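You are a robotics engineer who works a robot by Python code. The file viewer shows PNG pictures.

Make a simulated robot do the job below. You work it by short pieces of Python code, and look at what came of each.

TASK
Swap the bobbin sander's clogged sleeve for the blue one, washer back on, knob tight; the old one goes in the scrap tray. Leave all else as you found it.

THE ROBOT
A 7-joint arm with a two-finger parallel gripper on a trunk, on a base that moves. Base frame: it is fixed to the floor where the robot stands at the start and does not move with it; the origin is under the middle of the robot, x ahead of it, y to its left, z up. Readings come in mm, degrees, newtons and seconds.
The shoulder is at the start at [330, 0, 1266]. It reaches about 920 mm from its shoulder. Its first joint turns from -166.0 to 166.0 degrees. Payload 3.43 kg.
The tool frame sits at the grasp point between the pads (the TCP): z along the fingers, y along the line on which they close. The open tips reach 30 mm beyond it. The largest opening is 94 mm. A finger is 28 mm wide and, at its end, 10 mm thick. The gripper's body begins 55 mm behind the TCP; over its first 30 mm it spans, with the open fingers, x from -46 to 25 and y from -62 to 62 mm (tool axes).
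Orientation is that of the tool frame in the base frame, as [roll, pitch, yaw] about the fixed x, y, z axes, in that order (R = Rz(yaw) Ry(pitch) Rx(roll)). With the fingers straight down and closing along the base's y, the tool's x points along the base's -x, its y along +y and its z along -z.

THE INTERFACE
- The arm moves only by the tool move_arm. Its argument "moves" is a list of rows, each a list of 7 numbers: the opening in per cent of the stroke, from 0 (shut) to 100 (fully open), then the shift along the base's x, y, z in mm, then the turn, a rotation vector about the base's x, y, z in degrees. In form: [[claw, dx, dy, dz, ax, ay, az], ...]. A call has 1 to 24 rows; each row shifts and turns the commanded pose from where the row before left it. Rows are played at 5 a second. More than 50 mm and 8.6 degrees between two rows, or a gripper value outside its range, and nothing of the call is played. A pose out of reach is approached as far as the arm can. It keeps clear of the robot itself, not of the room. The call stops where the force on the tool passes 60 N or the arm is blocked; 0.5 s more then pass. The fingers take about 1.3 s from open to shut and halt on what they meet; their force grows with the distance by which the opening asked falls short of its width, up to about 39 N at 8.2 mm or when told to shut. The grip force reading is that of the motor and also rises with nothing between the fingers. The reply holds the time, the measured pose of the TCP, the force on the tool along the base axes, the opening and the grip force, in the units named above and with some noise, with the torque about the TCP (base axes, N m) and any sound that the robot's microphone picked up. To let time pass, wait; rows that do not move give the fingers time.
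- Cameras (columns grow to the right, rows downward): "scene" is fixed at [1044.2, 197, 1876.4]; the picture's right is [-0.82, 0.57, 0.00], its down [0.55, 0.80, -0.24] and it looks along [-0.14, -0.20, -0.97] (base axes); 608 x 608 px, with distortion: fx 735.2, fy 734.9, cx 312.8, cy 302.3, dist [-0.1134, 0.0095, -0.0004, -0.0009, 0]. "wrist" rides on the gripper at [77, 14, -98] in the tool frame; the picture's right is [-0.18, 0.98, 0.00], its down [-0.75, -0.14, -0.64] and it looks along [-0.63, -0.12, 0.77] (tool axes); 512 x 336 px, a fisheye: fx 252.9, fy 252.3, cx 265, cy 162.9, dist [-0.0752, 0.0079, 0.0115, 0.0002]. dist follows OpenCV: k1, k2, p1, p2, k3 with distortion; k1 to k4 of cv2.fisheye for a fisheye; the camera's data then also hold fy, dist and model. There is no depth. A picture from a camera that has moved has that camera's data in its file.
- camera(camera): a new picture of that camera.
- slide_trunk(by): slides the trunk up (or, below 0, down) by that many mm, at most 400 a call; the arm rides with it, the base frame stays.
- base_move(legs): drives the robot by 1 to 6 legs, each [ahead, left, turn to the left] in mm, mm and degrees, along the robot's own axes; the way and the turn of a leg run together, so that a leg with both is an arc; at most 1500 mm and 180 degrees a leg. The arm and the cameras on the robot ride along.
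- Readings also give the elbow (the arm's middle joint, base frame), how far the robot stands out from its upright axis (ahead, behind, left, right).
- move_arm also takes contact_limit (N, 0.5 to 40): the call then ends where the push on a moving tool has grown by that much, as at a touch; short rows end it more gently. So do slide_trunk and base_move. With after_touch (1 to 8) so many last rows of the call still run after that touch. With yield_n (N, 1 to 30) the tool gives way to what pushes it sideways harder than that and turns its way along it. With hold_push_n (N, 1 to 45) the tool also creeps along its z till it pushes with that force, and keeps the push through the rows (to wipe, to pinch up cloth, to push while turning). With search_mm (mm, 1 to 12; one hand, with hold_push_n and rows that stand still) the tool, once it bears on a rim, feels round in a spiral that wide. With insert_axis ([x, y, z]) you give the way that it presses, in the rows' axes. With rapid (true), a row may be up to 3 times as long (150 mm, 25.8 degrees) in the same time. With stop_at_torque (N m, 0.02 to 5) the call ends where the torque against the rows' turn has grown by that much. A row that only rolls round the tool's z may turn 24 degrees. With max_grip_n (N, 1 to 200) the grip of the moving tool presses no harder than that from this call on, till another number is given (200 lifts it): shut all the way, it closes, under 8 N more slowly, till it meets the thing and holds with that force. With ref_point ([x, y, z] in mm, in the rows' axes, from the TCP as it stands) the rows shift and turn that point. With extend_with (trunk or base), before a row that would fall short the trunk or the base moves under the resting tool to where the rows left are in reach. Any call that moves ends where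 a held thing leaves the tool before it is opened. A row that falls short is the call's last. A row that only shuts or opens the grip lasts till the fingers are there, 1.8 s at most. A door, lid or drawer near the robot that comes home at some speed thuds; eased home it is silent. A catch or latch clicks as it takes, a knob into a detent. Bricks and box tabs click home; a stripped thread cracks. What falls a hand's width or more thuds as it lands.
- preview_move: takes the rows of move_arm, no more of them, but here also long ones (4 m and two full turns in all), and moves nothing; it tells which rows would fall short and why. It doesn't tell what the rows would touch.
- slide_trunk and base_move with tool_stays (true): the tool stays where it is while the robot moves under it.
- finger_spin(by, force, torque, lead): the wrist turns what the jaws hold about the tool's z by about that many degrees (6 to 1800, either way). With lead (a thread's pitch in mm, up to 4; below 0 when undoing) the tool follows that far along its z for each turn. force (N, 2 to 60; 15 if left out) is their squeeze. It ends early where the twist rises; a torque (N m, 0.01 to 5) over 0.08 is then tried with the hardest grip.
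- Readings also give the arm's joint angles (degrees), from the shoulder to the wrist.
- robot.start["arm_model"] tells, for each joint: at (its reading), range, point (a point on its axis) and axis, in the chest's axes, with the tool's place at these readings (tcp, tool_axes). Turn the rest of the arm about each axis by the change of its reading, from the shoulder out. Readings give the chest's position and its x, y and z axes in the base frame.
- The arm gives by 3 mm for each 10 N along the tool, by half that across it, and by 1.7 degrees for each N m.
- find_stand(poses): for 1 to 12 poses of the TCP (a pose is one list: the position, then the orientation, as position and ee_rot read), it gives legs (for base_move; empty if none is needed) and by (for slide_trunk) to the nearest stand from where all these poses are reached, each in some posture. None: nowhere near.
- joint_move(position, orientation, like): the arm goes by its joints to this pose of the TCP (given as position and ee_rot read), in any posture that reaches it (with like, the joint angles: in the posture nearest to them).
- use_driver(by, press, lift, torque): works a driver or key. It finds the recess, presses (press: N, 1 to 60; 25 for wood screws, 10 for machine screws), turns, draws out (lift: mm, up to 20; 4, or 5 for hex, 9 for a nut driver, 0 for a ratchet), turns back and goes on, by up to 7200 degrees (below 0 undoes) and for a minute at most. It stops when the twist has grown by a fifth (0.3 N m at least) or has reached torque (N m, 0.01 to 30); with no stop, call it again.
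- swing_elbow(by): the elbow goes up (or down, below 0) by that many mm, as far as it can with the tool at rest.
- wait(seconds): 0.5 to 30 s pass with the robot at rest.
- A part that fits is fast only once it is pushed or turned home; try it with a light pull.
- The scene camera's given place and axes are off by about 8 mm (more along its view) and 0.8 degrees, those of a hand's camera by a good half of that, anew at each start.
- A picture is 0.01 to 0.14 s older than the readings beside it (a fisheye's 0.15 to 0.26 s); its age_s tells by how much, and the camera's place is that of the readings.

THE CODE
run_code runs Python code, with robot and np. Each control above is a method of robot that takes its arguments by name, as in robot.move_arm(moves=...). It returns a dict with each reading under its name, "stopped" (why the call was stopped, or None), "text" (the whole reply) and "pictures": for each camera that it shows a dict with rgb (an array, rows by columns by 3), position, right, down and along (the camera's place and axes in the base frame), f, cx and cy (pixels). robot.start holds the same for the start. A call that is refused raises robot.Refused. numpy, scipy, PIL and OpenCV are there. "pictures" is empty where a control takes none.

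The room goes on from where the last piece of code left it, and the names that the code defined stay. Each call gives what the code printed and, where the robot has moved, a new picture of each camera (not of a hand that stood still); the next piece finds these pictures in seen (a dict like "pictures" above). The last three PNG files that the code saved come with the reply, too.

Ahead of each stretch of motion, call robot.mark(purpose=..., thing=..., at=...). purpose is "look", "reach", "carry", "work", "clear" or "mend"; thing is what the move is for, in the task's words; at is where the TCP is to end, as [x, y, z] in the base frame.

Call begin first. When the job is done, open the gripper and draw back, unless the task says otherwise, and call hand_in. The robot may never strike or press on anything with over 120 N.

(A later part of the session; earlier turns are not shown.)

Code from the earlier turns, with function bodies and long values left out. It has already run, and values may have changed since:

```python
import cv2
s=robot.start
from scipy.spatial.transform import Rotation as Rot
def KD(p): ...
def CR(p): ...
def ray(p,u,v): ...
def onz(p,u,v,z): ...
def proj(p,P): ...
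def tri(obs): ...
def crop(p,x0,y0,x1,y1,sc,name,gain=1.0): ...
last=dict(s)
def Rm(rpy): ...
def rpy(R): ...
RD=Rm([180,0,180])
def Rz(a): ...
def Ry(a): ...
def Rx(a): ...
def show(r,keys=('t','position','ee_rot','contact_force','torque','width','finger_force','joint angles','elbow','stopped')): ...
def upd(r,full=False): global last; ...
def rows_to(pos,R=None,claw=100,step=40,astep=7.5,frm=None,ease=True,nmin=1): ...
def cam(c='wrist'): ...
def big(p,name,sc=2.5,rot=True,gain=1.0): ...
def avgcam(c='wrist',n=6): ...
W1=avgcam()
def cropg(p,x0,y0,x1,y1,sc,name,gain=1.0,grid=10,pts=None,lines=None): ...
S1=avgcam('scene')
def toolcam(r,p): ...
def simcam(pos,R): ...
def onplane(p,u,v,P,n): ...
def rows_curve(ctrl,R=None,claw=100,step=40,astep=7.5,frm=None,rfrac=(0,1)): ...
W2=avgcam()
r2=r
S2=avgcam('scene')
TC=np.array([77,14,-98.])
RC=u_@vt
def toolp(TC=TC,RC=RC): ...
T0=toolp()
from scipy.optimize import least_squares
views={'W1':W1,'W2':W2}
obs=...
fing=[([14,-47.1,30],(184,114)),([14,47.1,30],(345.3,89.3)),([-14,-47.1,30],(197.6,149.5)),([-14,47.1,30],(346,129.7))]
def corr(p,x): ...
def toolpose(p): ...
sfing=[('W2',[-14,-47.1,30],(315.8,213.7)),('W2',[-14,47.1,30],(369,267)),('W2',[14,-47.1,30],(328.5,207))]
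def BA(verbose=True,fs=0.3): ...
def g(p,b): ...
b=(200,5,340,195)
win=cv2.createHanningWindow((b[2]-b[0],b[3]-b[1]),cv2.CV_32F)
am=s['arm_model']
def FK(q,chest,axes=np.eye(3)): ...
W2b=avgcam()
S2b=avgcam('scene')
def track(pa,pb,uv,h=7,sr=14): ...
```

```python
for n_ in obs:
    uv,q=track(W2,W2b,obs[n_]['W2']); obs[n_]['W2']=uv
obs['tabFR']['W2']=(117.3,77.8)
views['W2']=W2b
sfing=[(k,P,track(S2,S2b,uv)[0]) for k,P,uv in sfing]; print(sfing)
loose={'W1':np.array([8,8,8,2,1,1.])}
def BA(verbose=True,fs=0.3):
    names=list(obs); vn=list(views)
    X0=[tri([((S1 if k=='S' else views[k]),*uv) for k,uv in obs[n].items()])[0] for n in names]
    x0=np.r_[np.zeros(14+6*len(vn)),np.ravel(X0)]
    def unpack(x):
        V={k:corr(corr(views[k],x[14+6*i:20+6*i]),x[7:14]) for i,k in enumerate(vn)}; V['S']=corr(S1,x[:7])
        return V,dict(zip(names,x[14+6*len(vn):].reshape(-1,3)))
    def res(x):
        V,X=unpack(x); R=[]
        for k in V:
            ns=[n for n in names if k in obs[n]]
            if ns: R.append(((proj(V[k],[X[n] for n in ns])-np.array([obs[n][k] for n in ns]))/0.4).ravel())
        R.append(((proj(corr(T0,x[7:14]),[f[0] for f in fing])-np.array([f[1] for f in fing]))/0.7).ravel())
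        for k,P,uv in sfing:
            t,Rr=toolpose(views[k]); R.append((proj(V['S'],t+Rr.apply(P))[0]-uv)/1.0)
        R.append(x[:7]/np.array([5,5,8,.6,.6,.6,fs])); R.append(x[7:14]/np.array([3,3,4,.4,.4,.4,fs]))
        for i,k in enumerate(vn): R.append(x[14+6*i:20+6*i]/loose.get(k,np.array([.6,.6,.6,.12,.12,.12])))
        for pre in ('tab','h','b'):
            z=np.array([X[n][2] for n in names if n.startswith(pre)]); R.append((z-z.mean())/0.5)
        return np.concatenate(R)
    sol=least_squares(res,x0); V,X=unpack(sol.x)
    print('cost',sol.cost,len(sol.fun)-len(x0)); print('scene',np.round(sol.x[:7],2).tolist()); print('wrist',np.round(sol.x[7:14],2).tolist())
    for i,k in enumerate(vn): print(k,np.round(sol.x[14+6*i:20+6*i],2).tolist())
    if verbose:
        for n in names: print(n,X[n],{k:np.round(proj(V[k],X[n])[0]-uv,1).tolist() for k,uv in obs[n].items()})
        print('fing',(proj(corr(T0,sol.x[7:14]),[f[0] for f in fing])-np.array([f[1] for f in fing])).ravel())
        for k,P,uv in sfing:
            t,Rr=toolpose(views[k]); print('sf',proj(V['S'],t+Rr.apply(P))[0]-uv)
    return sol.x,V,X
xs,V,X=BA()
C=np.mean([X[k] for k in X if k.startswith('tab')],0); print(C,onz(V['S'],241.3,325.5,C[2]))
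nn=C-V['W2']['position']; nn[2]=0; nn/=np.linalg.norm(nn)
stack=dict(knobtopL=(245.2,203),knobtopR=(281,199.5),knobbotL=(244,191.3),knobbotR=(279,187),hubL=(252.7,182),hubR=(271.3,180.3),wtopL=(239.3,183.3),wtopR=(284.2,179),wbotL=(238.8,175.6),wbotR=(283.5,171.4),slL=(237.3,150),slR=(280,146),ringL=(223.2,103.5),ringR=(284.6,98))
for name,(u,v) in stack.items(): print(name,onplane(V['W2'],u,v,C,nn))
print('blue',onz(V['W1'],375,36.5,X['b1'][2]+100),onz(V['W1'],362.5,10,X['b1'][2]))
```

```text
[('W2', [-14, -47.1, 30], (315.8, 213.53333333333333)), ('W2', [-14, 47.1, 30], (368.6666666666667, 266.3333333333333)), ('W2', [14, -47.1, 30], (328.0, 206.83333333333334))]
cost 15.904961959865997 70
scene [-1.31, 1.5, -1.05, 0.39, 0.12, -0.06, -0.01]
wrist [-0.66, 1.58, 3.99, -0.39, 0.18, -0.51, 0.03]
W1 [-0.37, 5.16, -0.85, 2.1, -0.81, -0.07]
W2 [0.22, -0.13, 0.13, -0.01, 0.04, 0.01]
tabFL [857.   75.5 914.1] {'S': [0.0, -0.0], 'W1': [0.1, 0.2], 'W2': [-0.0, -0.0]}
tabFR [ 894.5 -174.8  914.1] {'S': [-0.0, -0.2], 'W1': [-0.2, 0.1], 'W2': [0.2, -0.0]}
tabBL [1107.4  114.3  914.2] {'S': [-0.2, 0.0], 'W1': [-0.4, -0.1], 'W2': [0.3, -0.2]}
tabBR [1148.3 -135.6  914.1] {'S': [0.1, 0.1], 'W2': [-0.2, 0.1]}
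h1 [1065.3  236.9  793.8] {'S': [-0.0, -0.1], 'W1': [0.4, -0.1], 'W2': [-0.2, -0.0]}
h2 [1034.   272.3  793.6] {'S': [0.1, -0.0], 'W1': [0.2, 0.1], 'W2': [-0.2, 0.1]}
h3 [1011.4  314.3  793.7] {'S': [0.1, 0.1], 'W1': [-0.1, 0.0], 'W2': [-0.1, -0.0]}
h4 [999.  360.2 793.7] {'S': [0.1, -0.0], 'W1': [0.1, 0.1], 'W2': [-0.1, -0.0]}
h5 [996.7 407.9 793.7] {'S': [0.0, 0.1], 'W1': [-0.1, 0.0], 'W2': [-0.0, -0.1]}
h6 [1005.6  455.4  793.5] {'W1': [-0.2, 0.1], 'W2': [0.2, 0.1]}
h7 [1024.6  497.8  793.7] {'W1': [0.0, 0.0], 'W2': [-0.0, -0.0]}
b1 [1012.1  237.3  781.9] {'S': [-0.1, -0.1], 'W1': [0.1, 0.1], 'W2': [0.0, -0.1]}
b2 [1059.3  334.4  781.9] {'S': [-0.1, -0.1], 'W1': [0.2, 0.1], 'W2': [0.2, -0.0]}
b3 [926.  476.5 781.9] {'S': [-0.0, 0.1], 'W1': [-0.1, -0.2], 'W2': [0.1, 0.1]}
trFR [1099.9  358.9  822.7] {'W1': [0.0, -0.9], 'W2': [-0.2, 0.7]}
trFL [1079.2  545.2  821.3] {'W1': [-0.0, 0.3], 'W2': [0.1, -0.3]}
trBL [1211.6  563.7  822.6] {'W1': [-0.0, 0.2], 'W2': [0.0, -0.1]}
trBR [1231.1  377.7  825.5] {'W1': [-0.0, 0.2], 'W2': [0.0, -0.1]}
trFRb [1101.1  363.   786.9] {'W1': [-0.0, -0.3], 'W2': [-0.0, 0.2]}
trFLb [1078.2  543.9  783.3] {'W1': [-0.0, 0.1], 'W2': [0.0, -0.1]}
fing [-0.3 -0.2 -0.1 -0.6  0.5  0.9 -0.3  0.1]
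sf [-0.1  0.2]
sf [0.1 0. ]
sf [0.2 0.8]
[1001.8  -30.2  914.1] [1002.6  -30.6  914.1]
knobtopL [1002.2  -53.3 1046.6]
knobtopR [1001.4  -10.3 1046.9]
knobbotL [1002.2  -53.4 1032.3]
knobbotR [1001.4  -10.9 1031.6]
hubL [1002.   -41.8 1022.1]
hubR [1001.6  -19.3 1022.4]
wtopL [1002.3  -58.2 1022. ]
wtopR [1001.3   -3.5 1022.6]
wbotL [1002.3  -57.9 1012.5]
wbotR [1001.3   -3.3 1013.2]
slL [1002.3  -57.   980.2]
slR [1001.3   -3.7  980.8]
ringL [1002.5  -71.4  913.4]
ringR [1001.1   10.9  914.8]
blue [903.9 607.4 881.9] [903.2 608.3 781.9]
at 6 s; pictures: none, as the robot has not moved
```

```python
kc=onz(V['S'],190+40.8-.5,270+30.5-.5,1047)
for u,v in [(497,137),(600,352),(440,514),(222,372),(275,165)]:
    d=onz(V['S'],190+u/10-.5,270+v/10-.5,1047)-kc; print(round(np.degrees(np.arctan2(d[1],d[0])),1),round(np.linalg.norm(d),1))
print(kc)
def still(claw,n=1): return [[float(claw),0,0,0,0,0,0] for i in range(n)]
rows=rows_curve([[860,-30,1115],[965,-30,1125]],RD,claw=100)
pv=robot.preview_move(moves=rows)['text']; print(pv)
if 'every row' in pv:
    robot.mark(purpose='reach',thing='knob',at=[965,-30,1125])
    r=upd(robot.move_arm(moves=rows))
    r=upd(robot.base_move(legs=[[300,220,0]],tool_stays=True),True)
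```

```text
-150.5 22.7
131.3 23.3
65.4 25.4
-14.0 23.0
-81.1 23.4
[1002.5  -31.9 1047. ]
every row is in reach
{'t': 7.6, 'position': [962.9, -31.5, 1123.5], 'ee_rot': [-179.8, 0.1, 179.9], 'contact_force': [0.4, 0.1, 0.8], 'torque': [0.06, 0.01, 0.01], 'width': 94.2, 'finger_force': 0.0, 'joint angles': [-25.3, 86.9, 69.3, 51.9, -74.5, -104.0, -24.0], 'elbow': [682.1, 128.0, 1257.0], 'stopped': None}
t: 15.6
position: [956.8, -38.0, 1125.1]
ee_rot: [-179.9, 0.2, 179.5]
contact_force: [-0.4, 0.2, 0.2]
torque: [0.02, -0.01, 0.0]
width: 94.2
finger_force: 0.1
joint angles: [-13.8, 78.4, 69.3, 107.9, -84.4, -113.0, -90.8]
elbow: [990.4, 260.6, 1208.1]
trunk travel left (down, up): [-462.0, 148.0]
robot x, y, heading: [301.2, 218.8, -0.4]
stands out: [787.0, 450.0, 344.0, 344.0]
chest position: [626.6, 215.9, 1266.9]
chest axes: [[1.0, -0.0095, -0.0001], [0.0095, 1.0, 0.0001], [0.0001, -0.0001, 1.0]]
at 16 s; pictures: scene, wrist
```

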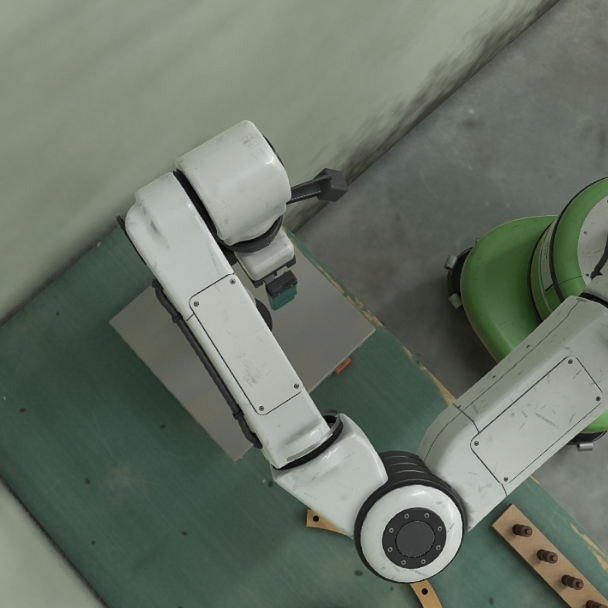

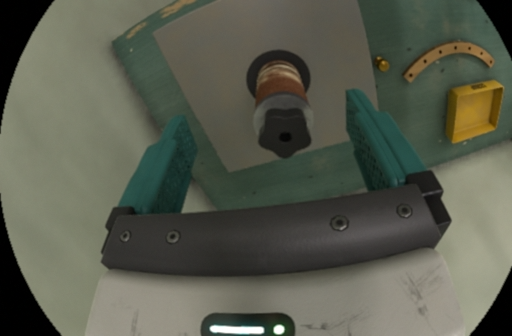

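```python
W3=avgcam(); r3=r; S3=avgcam('scene')
wc=lambda p: corr(p,xs[7:14])
print(toolpose(W3)[0],rpy(toolpose(W3)[1]))
pp={k:proj(wc(W3),X[k])[0] for k in X}; print(pp)
def circ(c,r,n=60,R=None):
    a=np.linspace(0,2*np.pi,n,endpoint=False); P=np.c_[r*np.cos(a),r*np.sin(a),0*a]
    if R is not None: P=R.apply(P)
    return P+np.array(c,float)
SP=np.array([1002.4,-30.9])
pts=proj(wc(W3),np.r_[circ([*SP,914],41),circ([*SP,1022.3],27.3),circ([*SP,1047],5.5,16)])
cropg(W3,230,40,330,170,9,'a.png',1.8,pts=pts)
cropg(W3,350,20,512,160,8,'b.png',1.8,pts=list(pp.values()))
cropg(W3,130,10,250,190,6,'c.png',1.8,pts=list(pp.values()))
```

```text
[ 957.5  -37.6 1124.8] [-179.98848107185594, 0.28068684148454065, 179.3053636826135]
{'tabFL': array([344.8, -35.6]), 'tabFR': array([151.7,  30.5]), 'tabBL': array([379.2, 129.8]), 'tabBR': array([229. , 171.1]), 'h1': array([410.4,  73.9]), 'h2': array([424.5,  60. ]), 'h3': array([440. ,  50.6]), 'h4': array([455.1,  46.5]), 'h5': array([469.2,  47.1]), 'h6': array([481.3,  52.2]), 'h7': array([490.4,  60.7]), 'b1': array([408.6,  47.9]), 'b2': array([442. ,  69.3]), 'b3': array([486.4,  20.1]), 'trFR': array([457.2,  93.5]), 'trFL': array([503.7,  85.7]), 'trBL': array([495.5, 128.2]), 'trBR': array([452.2, 141. ]), 'trFRb': array([449.8,  86.9]), 'trFLb': array([494.4,  78.8])}
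at 16 s; pictures: a.png, b.png, c.png
```

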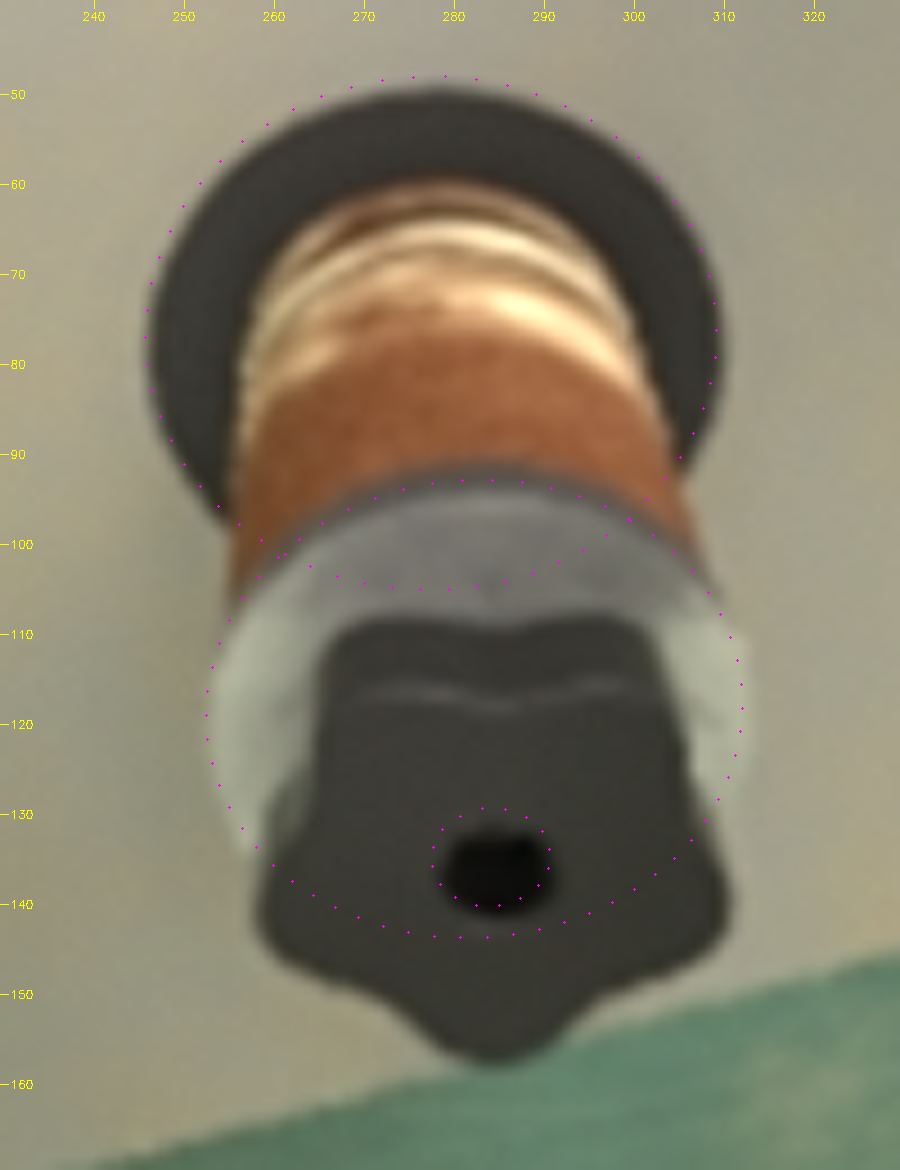

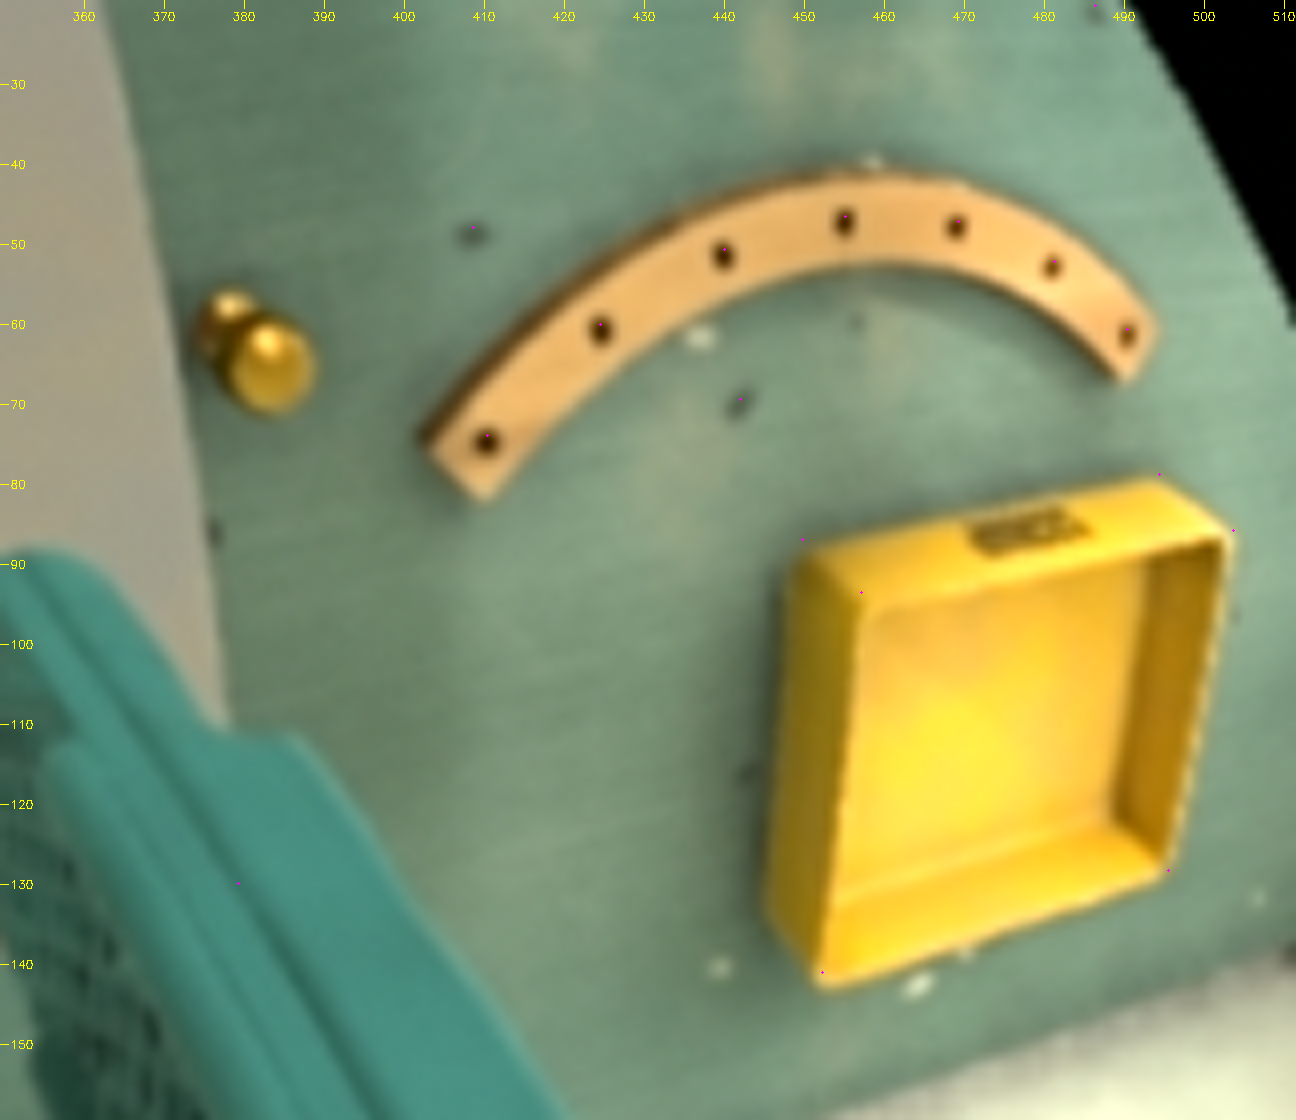

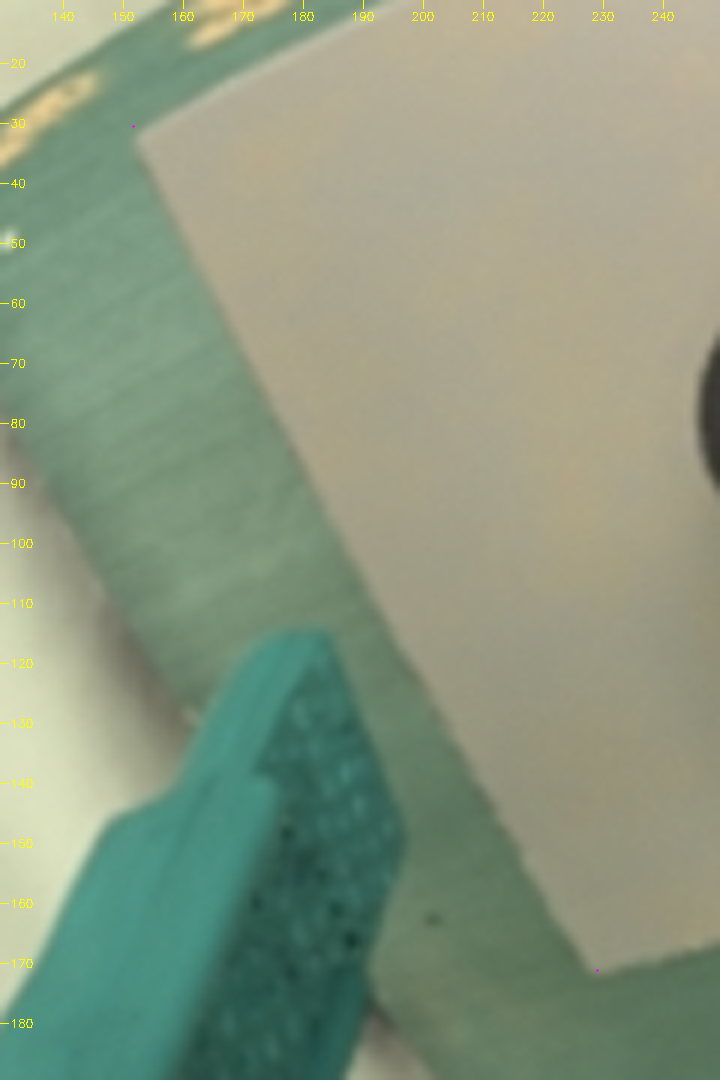

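```python
views['W3']=W3
for k,uv in dict(tabFR=(151.6,32),tabBR=(228.5,172),h1=(410.3,74.7),h2=(424.6,60.7),h3=(439.9,51.5),h4=(455.1,47.2),h5=(469,47.8),h6=(481,52.8),h7=(490.4,61.3),b1=(408.5,48.8),b2=(441.9,70),b3=(486.3,20.8)).items(): obs[k]['W3']=uv
obs['knob']={'S':(230.5,300.3),'W3':(285,136.4),'W2':(263.3,201.3)}
loose['W3']=np.array([1,1,1,.15,.15,.15])
xs,V,X=BA(False); print({k:X[k] for k in ('knob','tabFR','b1')})
q=wc(W3); kc=onz(q,285,136.4,X['knob'][2]); print(kc,onz(q,282.7,118.8,X['knob'][2]-24.6))
for u,v in [(284.5,158),(310.5,143),(258.3,143.5),(268,116.5),(300.5,115.5)]:
    d=onz(q,u,v,X['knob'][2])-kc; print(round(np.degrees(np.arctan2(d[1],d[0])),1),round(np.linalg.norm(d),1))
p0=np.array(last['position'])
def pvpath(pts):
    p=np.array(last['position']); R0=Rm(last['ee_rot']); rows=[]
    for q,R in pts:
        rows.append([100]+[float(a) for a in np.array(q)-p]+[float(a) for a in (R*R0.inv()).as_rotvec(degrees=True)]); p=np.array(q,float); R0=R
    return robot.preview_move(moves=rows)['text']
R9=Rz(8.5)*RD
print(pvpath([([1003,-31,1059],R9),([1003,-31,1100],R9),([915,35,1090],R9),([915,35,950],R9),([915,35,1100],R9),([1003,-31,1100],R9),([1003,-31,1005],R9),([1003,-31,1160],R9),([1155,461,1000],R9),([1155,461,880],R9),([1155,461,980],R9),([904,608,980],R9),([904,608,880],R9),([904,608,1050],R9),([1003,-31,1160],R9)]))
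```

```text
cost 19.726729203233397 97
scene [0.64, 2.96, -3.63, 0.45, -0.01, -0.17, -0.06]
wrist [-0.99, 1.7, 3.91, -0.35, 0.3, -0.55, 0.05]
W1 [0.37, 5.35, -2.07, 2.08, -0.83, -0.09]
W2 [0.37, -0.01, 0.09, -0.03, 0.02, -0.01]
W3 [-0.6, -0.5, -0.01, 0.05, 0.05, 0.0]
{'knob': array([1003.3,  -30.8, 1047. ]), 'tabFR': array([ 895.7, -175.5,  913.7]), 'b1': array([1012.5,  238.3,  781. ])}
[1004.2  -30.2 1047. ] [1001.5  -30.3 1022.4]
-8.9 23.4
63.0 23.3
-82.2 23.6
-153.9 23.9
140.1 23.5
every row is in reach
at 16 s; pictures: scene, wrist
```

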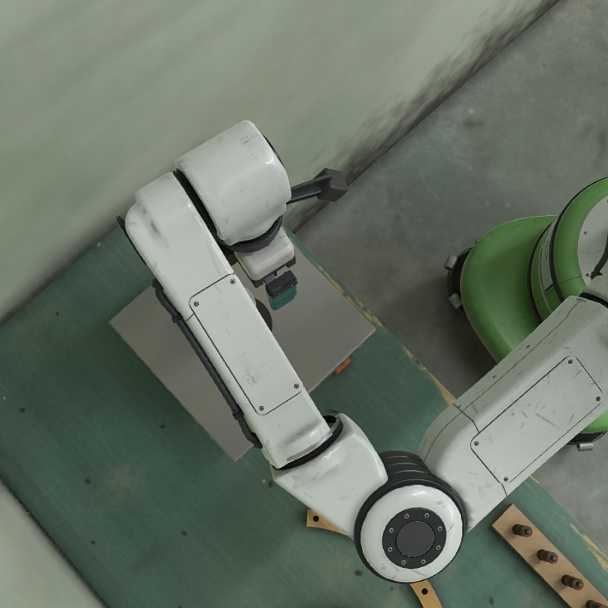

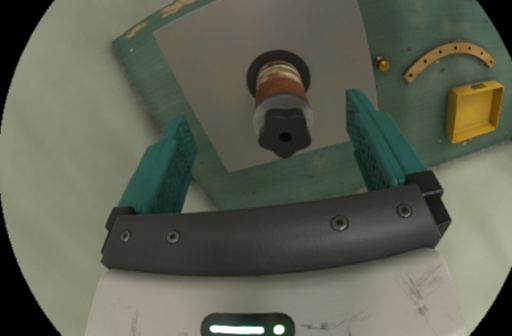

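```python
robot.mark(purpose='reach',thing='knob',at=[1002.6,-30.8,1058])
rows=rows_curve([[1002.6,-30.8,1120],[1002.6,-30.8,1100],[1002.6,-30.8,1058]],R9,claw=70,step=18)+still(70,2)
r=upd(robot.move_arm(moves=rows),True)
W4=avgcam(); r4=r; print(toolpose(W4)[0],rpy(toolpose(W4)[1]))
SP=np.array([1003.3,-30.4])
t,Rr=toolpose(W4)
pts=proj(wc(W4),np.r_[circ([*SP,914],41),circ([*SP,1022.3],27.3),circ([*SP,1047],5,16),[t+Rr.apply([0,0,t[2]-1047])]])
cropg(W4,200,50,330,190,8,'a.png',1.8,pts=pts)
```

```text
t: 17.4
position: [1003.9, -30.1, 1057.7]
ee_rot: [179.9, 0.0, -171.9]
contact_force: [-0.2, 0.6, -0.1]
mean force: [-0.22, 0.29, -0.35]
torque: [0.01, -0.03, 0.05]
width: 66.0
finger_force: 0.0
joint angles: [-19.1, 85.1, 85.9, 101.8, -85.9, -95.1, -91.1]
elbow: [987.8, 298.4, 1237.4]
joints allow a turn about the tool's z of: [260.0, -80.0]
trunk travel left (down, up): [-462.0, 148.0]
robot x, y, heading: [301.2, 218.8, -0.4]
stands out: [814.0, 450.0, 344.0, 344.0]
chest position: [627.9, 215.3, 1264.8]
chest axes: [[1.0, -0.0095, -0.0002], [0.0095, 1.0, 0.0], [0.0002, 0.0, 1.0]]
[1003.4  -30.8 1055.8] [-179.99930614022014, 0.1069591981190072, -171.9859160641985]
at 17 s; pictures: scene, wrist, a.png
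```

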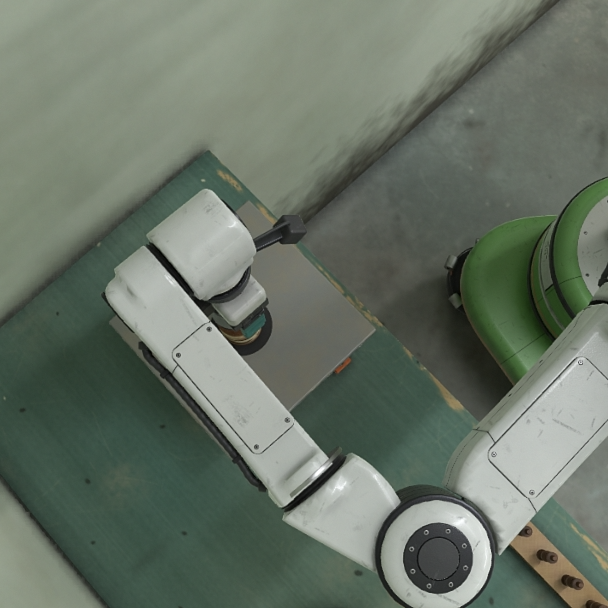

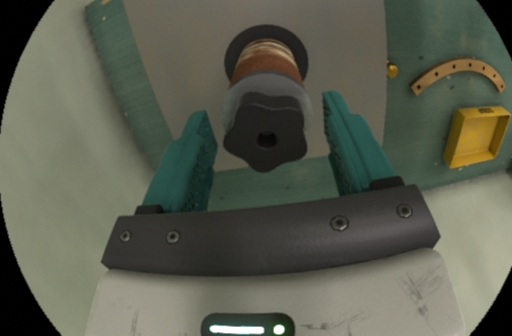

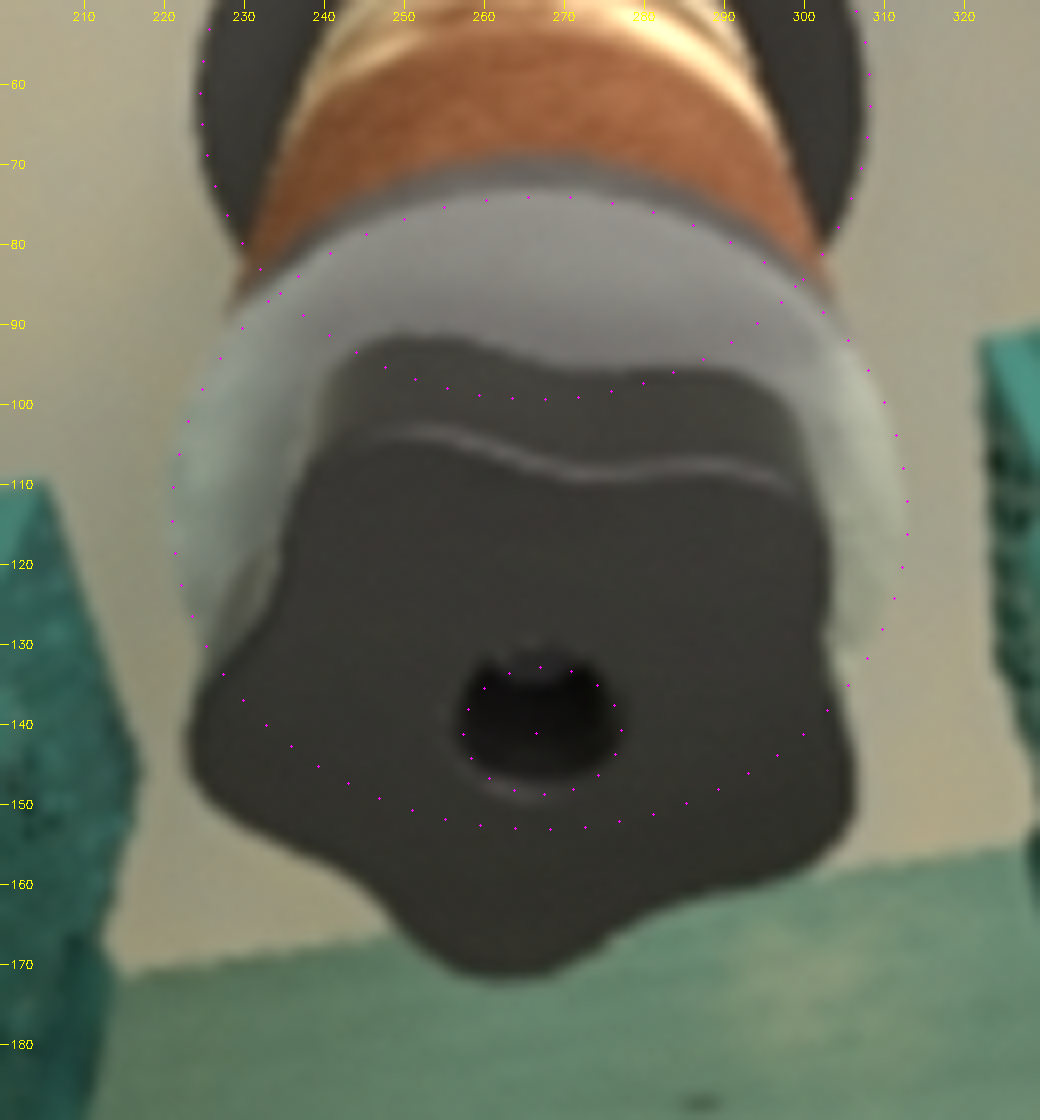

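```python
robot.mark(purpose='work',thing='knob',at=[1003,-31,1068])
r=upd(robot.finger_spin(by=-720,force=25,torque=1.5,lead=-1.5),True)
W5=avgcam(); r5=r; print(toolpose(W5)[0],rpy(toolpose(W5)[1]))
t,Rr=toolpose(W5)
pts=proj(wc(W5),np.r_[circ([*SP,914],41),circ([*SP,1022.3],27.3),circ([*SP,1050],5,16)])
cropg(W5,200,50,330,190,8,'a.png',1.8,pts=pts)
```

```text
t: 58.1
position: [1004.2, -31.3, 1061.1]
ee_rot: [-179.9, 0.1, -171.1]
contact_force: [-0.1, -0.7, -0.8]
mean force: [0.24, -0.8, 0.57]
torque: [-0.01, 0.0, 0.03]
width: 63.1
finger_force: 0.1
joint angles: [-15.2, 67.6, 67.6, 102.2, -70.8, -115.0, -87.6]
elbow: [972.2, 270.9, 1136.3]
trunk travel left (down, up): [-461.0, 149.0]
robot x, y, heading: [301.2, 218.8, -0.4]
stands out: [817.0, 450.0, 344.0, 344.0]
chest position: [626.7, 215.5, 1266.8]
chest axes: [[1.0, -0.0094, -0.0002], [0.0094, 1.0, 0.0], [0.0002, 0.0, 1.0]]
fingers rolled: -720.0
strokes: 5
[1003.8  -32.6 1060.4] [-179.9974891375881, -0.06510622749841789, -171.27706249717852]
at 58 s; pictures: scene, wrist, a.png
```

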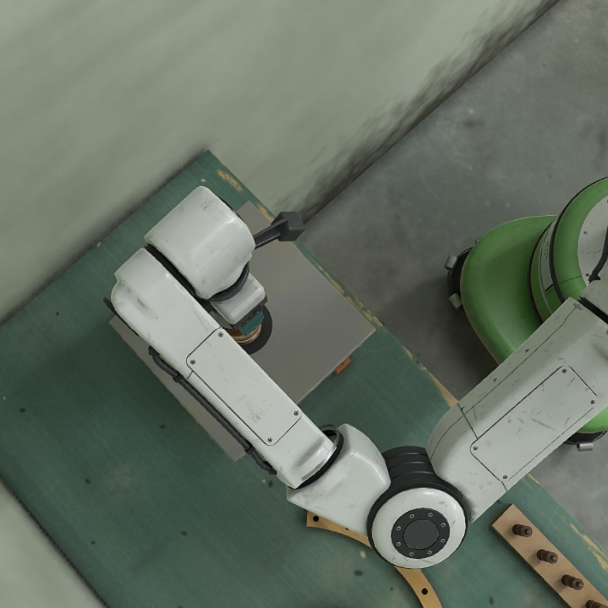

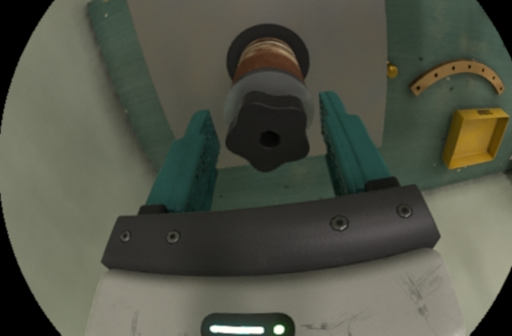

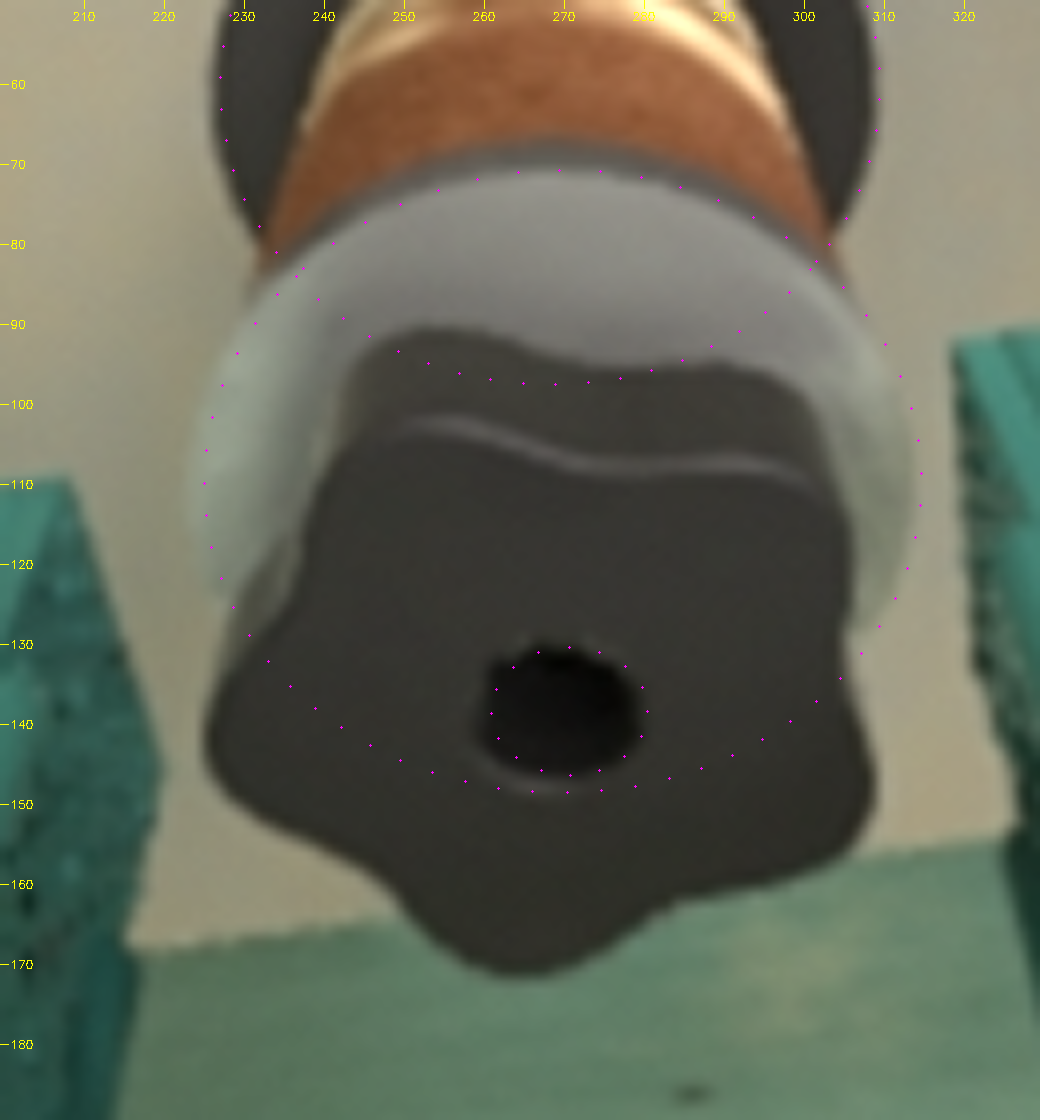

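```python
r=upd(robot.finger_spin(by=-1800,force=20,lead=-1.5),True)
W6=avgcam(); r6=r; print(toolpose(W6)[0],rpy(toolpose(W6)[1]))
t,Rr=toolpose(W6)
pts=proj(wc(W6),np.r_[circ([*SP,914],41),circ([*SP,1022.3],27.3),circ(t+Rr.apply([0,0,9.5]),5,16)])
cropg(W6,200,50,330,190,8,'a.png',1.8,pts=pts)
```

```text
t: 94.1
position: [1005.0, -31.3, 1069.2]
ee_rot: [179.8, 0.8, -111.0]
contact_force: [-1.1, 1.0, 0.0]
torque: [0.02, 0.0, 0.0]
width: 41.4
finger_force: 18.0
joint angles: [-16.1, 72.7, 71.5, 101.5, -75.4, -111.5, -149.4]
elbow: [982.6, 278.5, 1164.4]
trunk travel left (down, up): [-460.0, 150.0]
robot x, y, heading: [301.2, 218.7, -0.4]
stands out: [818.0, 450.0, 344.0, 343.0]
chest position: [627.1, 215.0, 1264.2]
chest axes: [[1.0, -0.0095, -0.0002], [0.0095, 1.0, 0.0], [0.0002, 0.0, 1.0]]
fingers rolled: -780.0
strokes: 5
stopped: it has come off its thread and is still held
[1005.3  -30.6 1067.1] [179.81662456309866, 0.5879132793412666, -111.09176246864749]
at 94 s; pictures: scene, wrist, a.png
```

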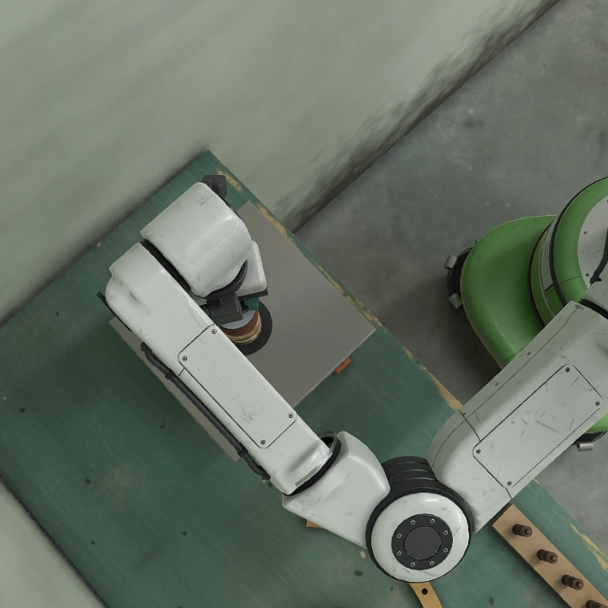

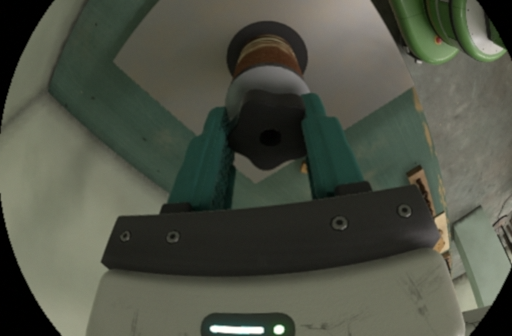

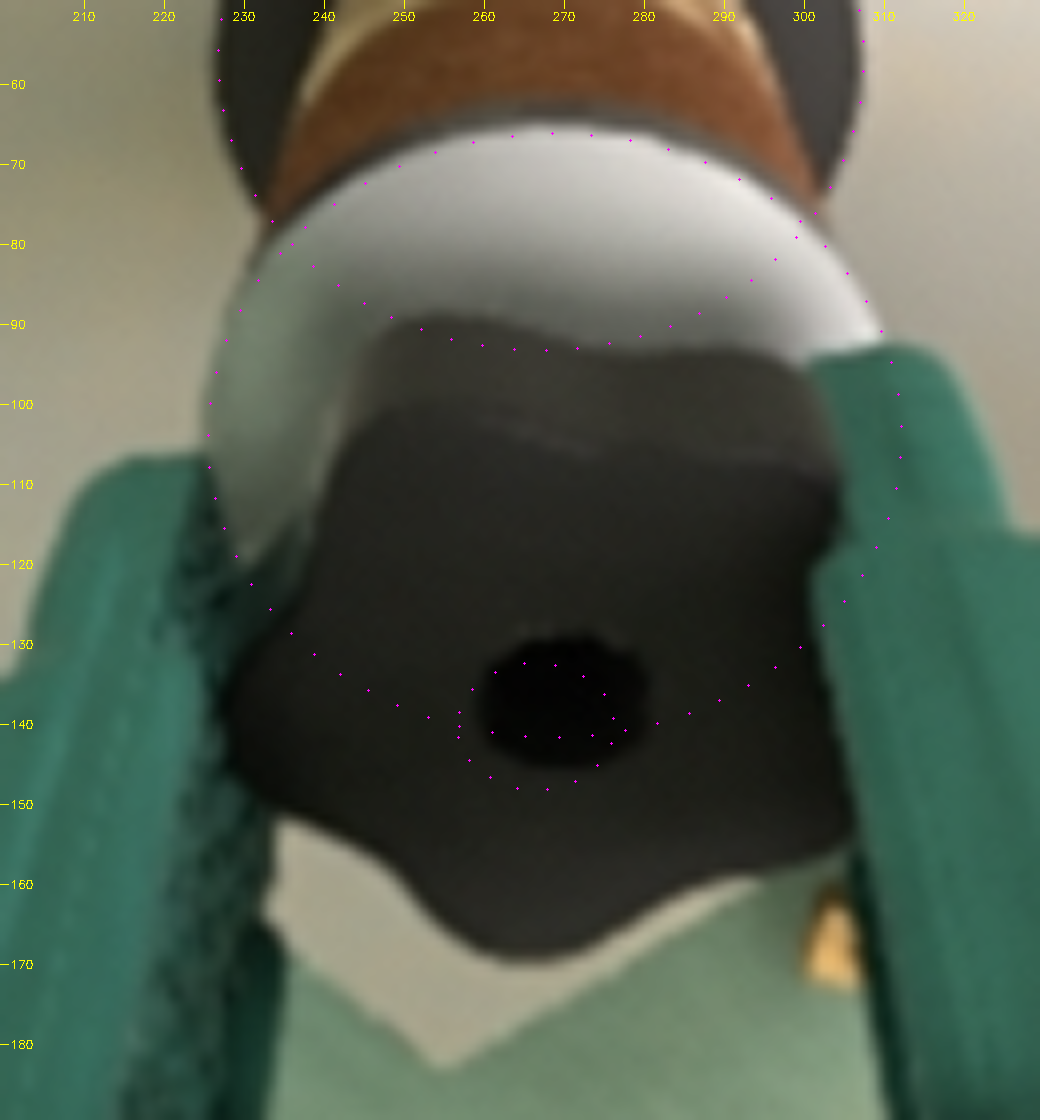

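```python
def rows_path(wps,R=None,claw=100,step=40,astep=7.5,rad=30,rfrac=(0,1),frm=None,v0=0.35,v1=0.35):
    p0,R0=(np.array(last['position']),Rm(last['ee_rot'])) if frm is None else frm
    P=[np.array(p0,float)]+[np.array(c,float) for c in wps]; B=[P[0]]
    for i in range(1,len(P)-1):
        a=P[i-1]-P[i]; b=P[i+1]-P[i]; la,lb=np.linalg.norm(a),np.linalg.norm(b)
        rr=rad[i-1] if hasattr(rad,'__len__') else rad
        ra,rb=(rr if hasattr(rr,'__len__') else (rr,rr))
        A=P[i]+a/la*min(ra,la*(0.5 if i>1 else 0.95)); Bb=P[i]+b/lb*min(rb,lb*(0.5 if i<len(P)-2 else 0.95))
        for t in np.linspace(0,1,20): B.append((1-t)**2*A+2*t*(1-t)*P[i]+t*t*Bb)
    B.append(P[-1]); B=np.array(B)
    L=np.r_[0,np.cumsum(np.linalg.norm(np.diff(B,axis=0),axis=1)+1e-9)]
    rv=np.zeros(3) if R is None else (R*R0.inv()).as_rotvec(degrees=True)
    for n in range(4,200):
        w=np.ones(n); w[0]=v0; w[1]=(1+v0)/2; w[-1]=v1; w[-2]=(1+v1)/2
        u=np.r_[0,np.cumsum(w)/w.sum()]; ur=np.clip((u-rfrac[0])/(rfrac[1]-rfrac[0]),0,1)
        if np.diff(u).max()*L[-1]<=step and np.diff(ur).max()*np.linalg.norm(rv)<=astep: break
    Q=np.c_[[np.interp(u*L[-1],L,B[:,k]) for k in range(3)]].T
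    return [[float(claw)]+[float(x) for x in Q[i+1]-Q[i]]+[float(x) for x in rv*(ur[i+1]-ur[i])] for i in range(len(u)-1)]
def tab(a,b): return SP+Rz(8.8).apply([a,b,0])[:2]
KP=tab(-88,-62); WP=tab(-88,62); print(KP,WP)
p=np.array(last['position'])
rows=rows_path([[p[0],p[1],1108],[*KP,1108],[*KP,960]],R9,claw=0,step=30,rad=[(22,35),(25,45)],rfrac=(0.08,0.7),v0=0.25)
print(len(rows)); pv=robot.preview_move(moves=rows)['text']; print(pv)
if 'every row' in pv:
    robot.mark(purpose='carry',thing='knob',at=[float(KP[0]),float(KP[1]),950])
    r=upd(robot.move_arm(moves=rows,max_grip_n=22))
    r=upd(robot.move_arm(moves=[[0,0,0,-2,0,0,0]]*8,contact_limit=3),True)
    W7=avgcam(); r7=r; print(toolpose(W7)[0],rpy(toolpose(W7)[1])); cropg(W7,180,40,350,190,6,'a.png',1.5)
```

```text
[ 925.8 -105.1] [906.9  17.4]
16
every row is in reach
{'t': 97.6, 'position': [926.6, -104.2, 959.8], 'ee_rot': [179.9, -0.1, -171.5], 'contact_force': [0.9, -0.1, -1.0], 'torque': [0.04, 0.01, 0.01], 'width': 41.3, 'finger_force': 22.6, 'joint angles': [-6.9, 76.8, 93.7, 102.0, -76.5, -89.2, -104.7], 'elbow': [989.4, 221.4, 1179.6], 'stopped': None}
t: 99.6
position: [927.9, -104.6, 948.6]
ee_rot: [179.9, -0.1, -171.5]
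contact_force: [-0.3, 0.5, 1.4]
torque: [0.01, -0.05, 0.0]
width: 41.3
finger_force: 23.5
joint angles: [-7.0, 75.9, 94.4, 101.4, -75.4, -88.7, -104.2]
elbow: [988.4, 217.0, 1170.1]
joints allow a turn about the tool's z of: [270.0, -80.0]
trunk travel left (down, up): [-460.0, 150.0]
robot x, y, heading: [301.2, 218.8, -0.4]
stands out: [778.0, 450.0, 344.0, 370.0]
chest position: [627.3, 216.2, 1265.3]
chest axes: [[1.0, -0.0095, -0.0002], [0.0095, 1.0, 0.0], [0.0002, 0.0, 1.0]]
stopped in row 7: the force on the tool changed by as much as was asked; the commanded pose now lies on the row's line, as far along as the tool got
[ 927.5 -104.3  947.3] [179.86611319769574, -0.15382372189424193, -171.47142965057844]
at 100 s; pictures: scene, wrist, a.png
```

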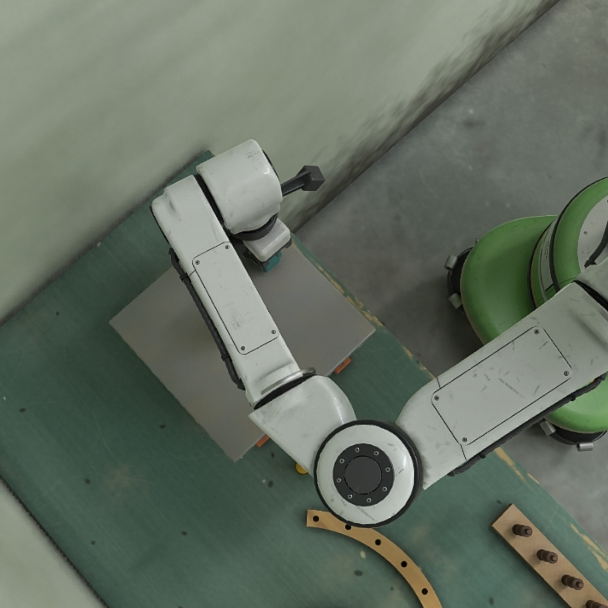

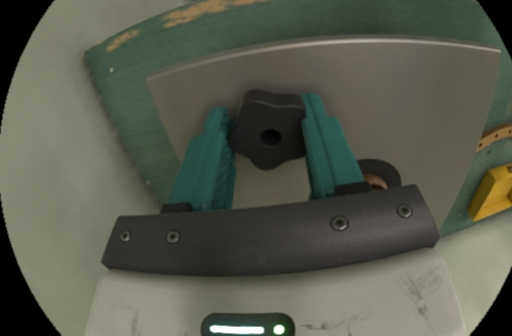

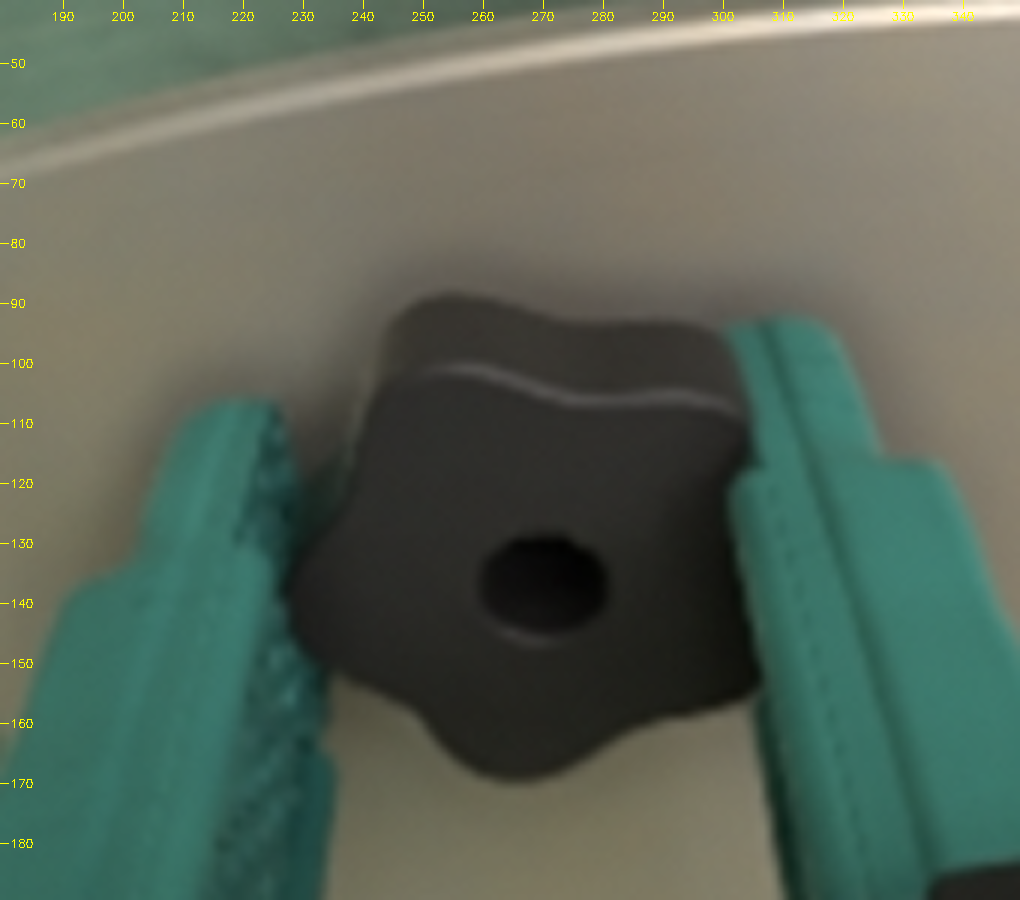

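```python
KSET=(np.array(r7['position']),Rm(r7['ee_rot']))
robot.mark(purpose='clear',thing='knob',at=[float(KSET[0][0]),float(KSET[0][1]),1000])
r=upd(robot.move_arm(moves=still(80,1)))
robot.mark(purpose='reach',thing='washer',at=[1003.3,-30.4,1046])
p=np.array(last['position'])
rows=rows_path([[p[0],p[1],1090],[1003.2,-30.4,1090],[1003.2,-30.4,1046]],R9,claw=80,step=32,rad=[(45,30),(35,25)],v1=0.25)
r=upd(robot.move_arm(moves=rows+still(80,2)),True)
W8=avgcam(); r8=r; t,Rr=toolpose(W8); print(t,rpy(Rr))
pts=proj(wc(W8),np.r_[circ([*SP,914],41),circ([*SP,1022.3],27.3),circ([*SP,1013],27.3),circ([*SP,1036],5,16)])
cropg(W8,190,50,340,190,7,'a.png',1.5,pts=pts)
```

```text
{'t': 100.5, 'position': [926.7, -104.9, 949.3], 'ee_rot': [179.9, -0.1, -171.5], 'contact_force': [0.4, 0.1, -0.2], 'torque': [-0.01, 0.0, 0.0], 'width': 75.0, 'finger_force': 0.0, 'joint angles': [-7.1, 75.8, 94.4, 101.5, -75.3, -88.7, -104.3], 'elbow': [988.4, 218.9, 1168.0], 'stopped': None}
t: 103.2
position: [1004.3, -29.1, 1046.7]
ee_rot: [179.9, -0.1, -171.5]
contact_force: [0.4, -0.1, -0.8]
mean force: [0.42, 0.14, -0.32]
torque: [0.0, -0.01, 0.0]
width: 75.0
finger_force: 0.1
joint angles: [-19.3, 82.8, 85.2, 101.9, -84.0, -96.2, -91.1]
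elbow: [986.4, 298.4, 1220.1]
joints allow a turn about the tool's z of: [260.0, -80.0]
trunk travel left (down, up): [-460.0, 150.0]
robot x, y, heading: [301.2, 218.8, -0.4]
stands out: [815.0, 450.0, 344.0, 344.0]
chest position: [626.4, 215.6, 1263.4]
chest axes: [[1.0, -0.0094, -0.0002], [0.0094, 1.0, 0.0], [0.0002, 0.0, 1.0]]
[1004.9  -27.8 1044.9] [179.9386751159699, -0.06932241753843425, -171.4857434820254]
at 103 s; pictures: scene, wrist, a.png
```

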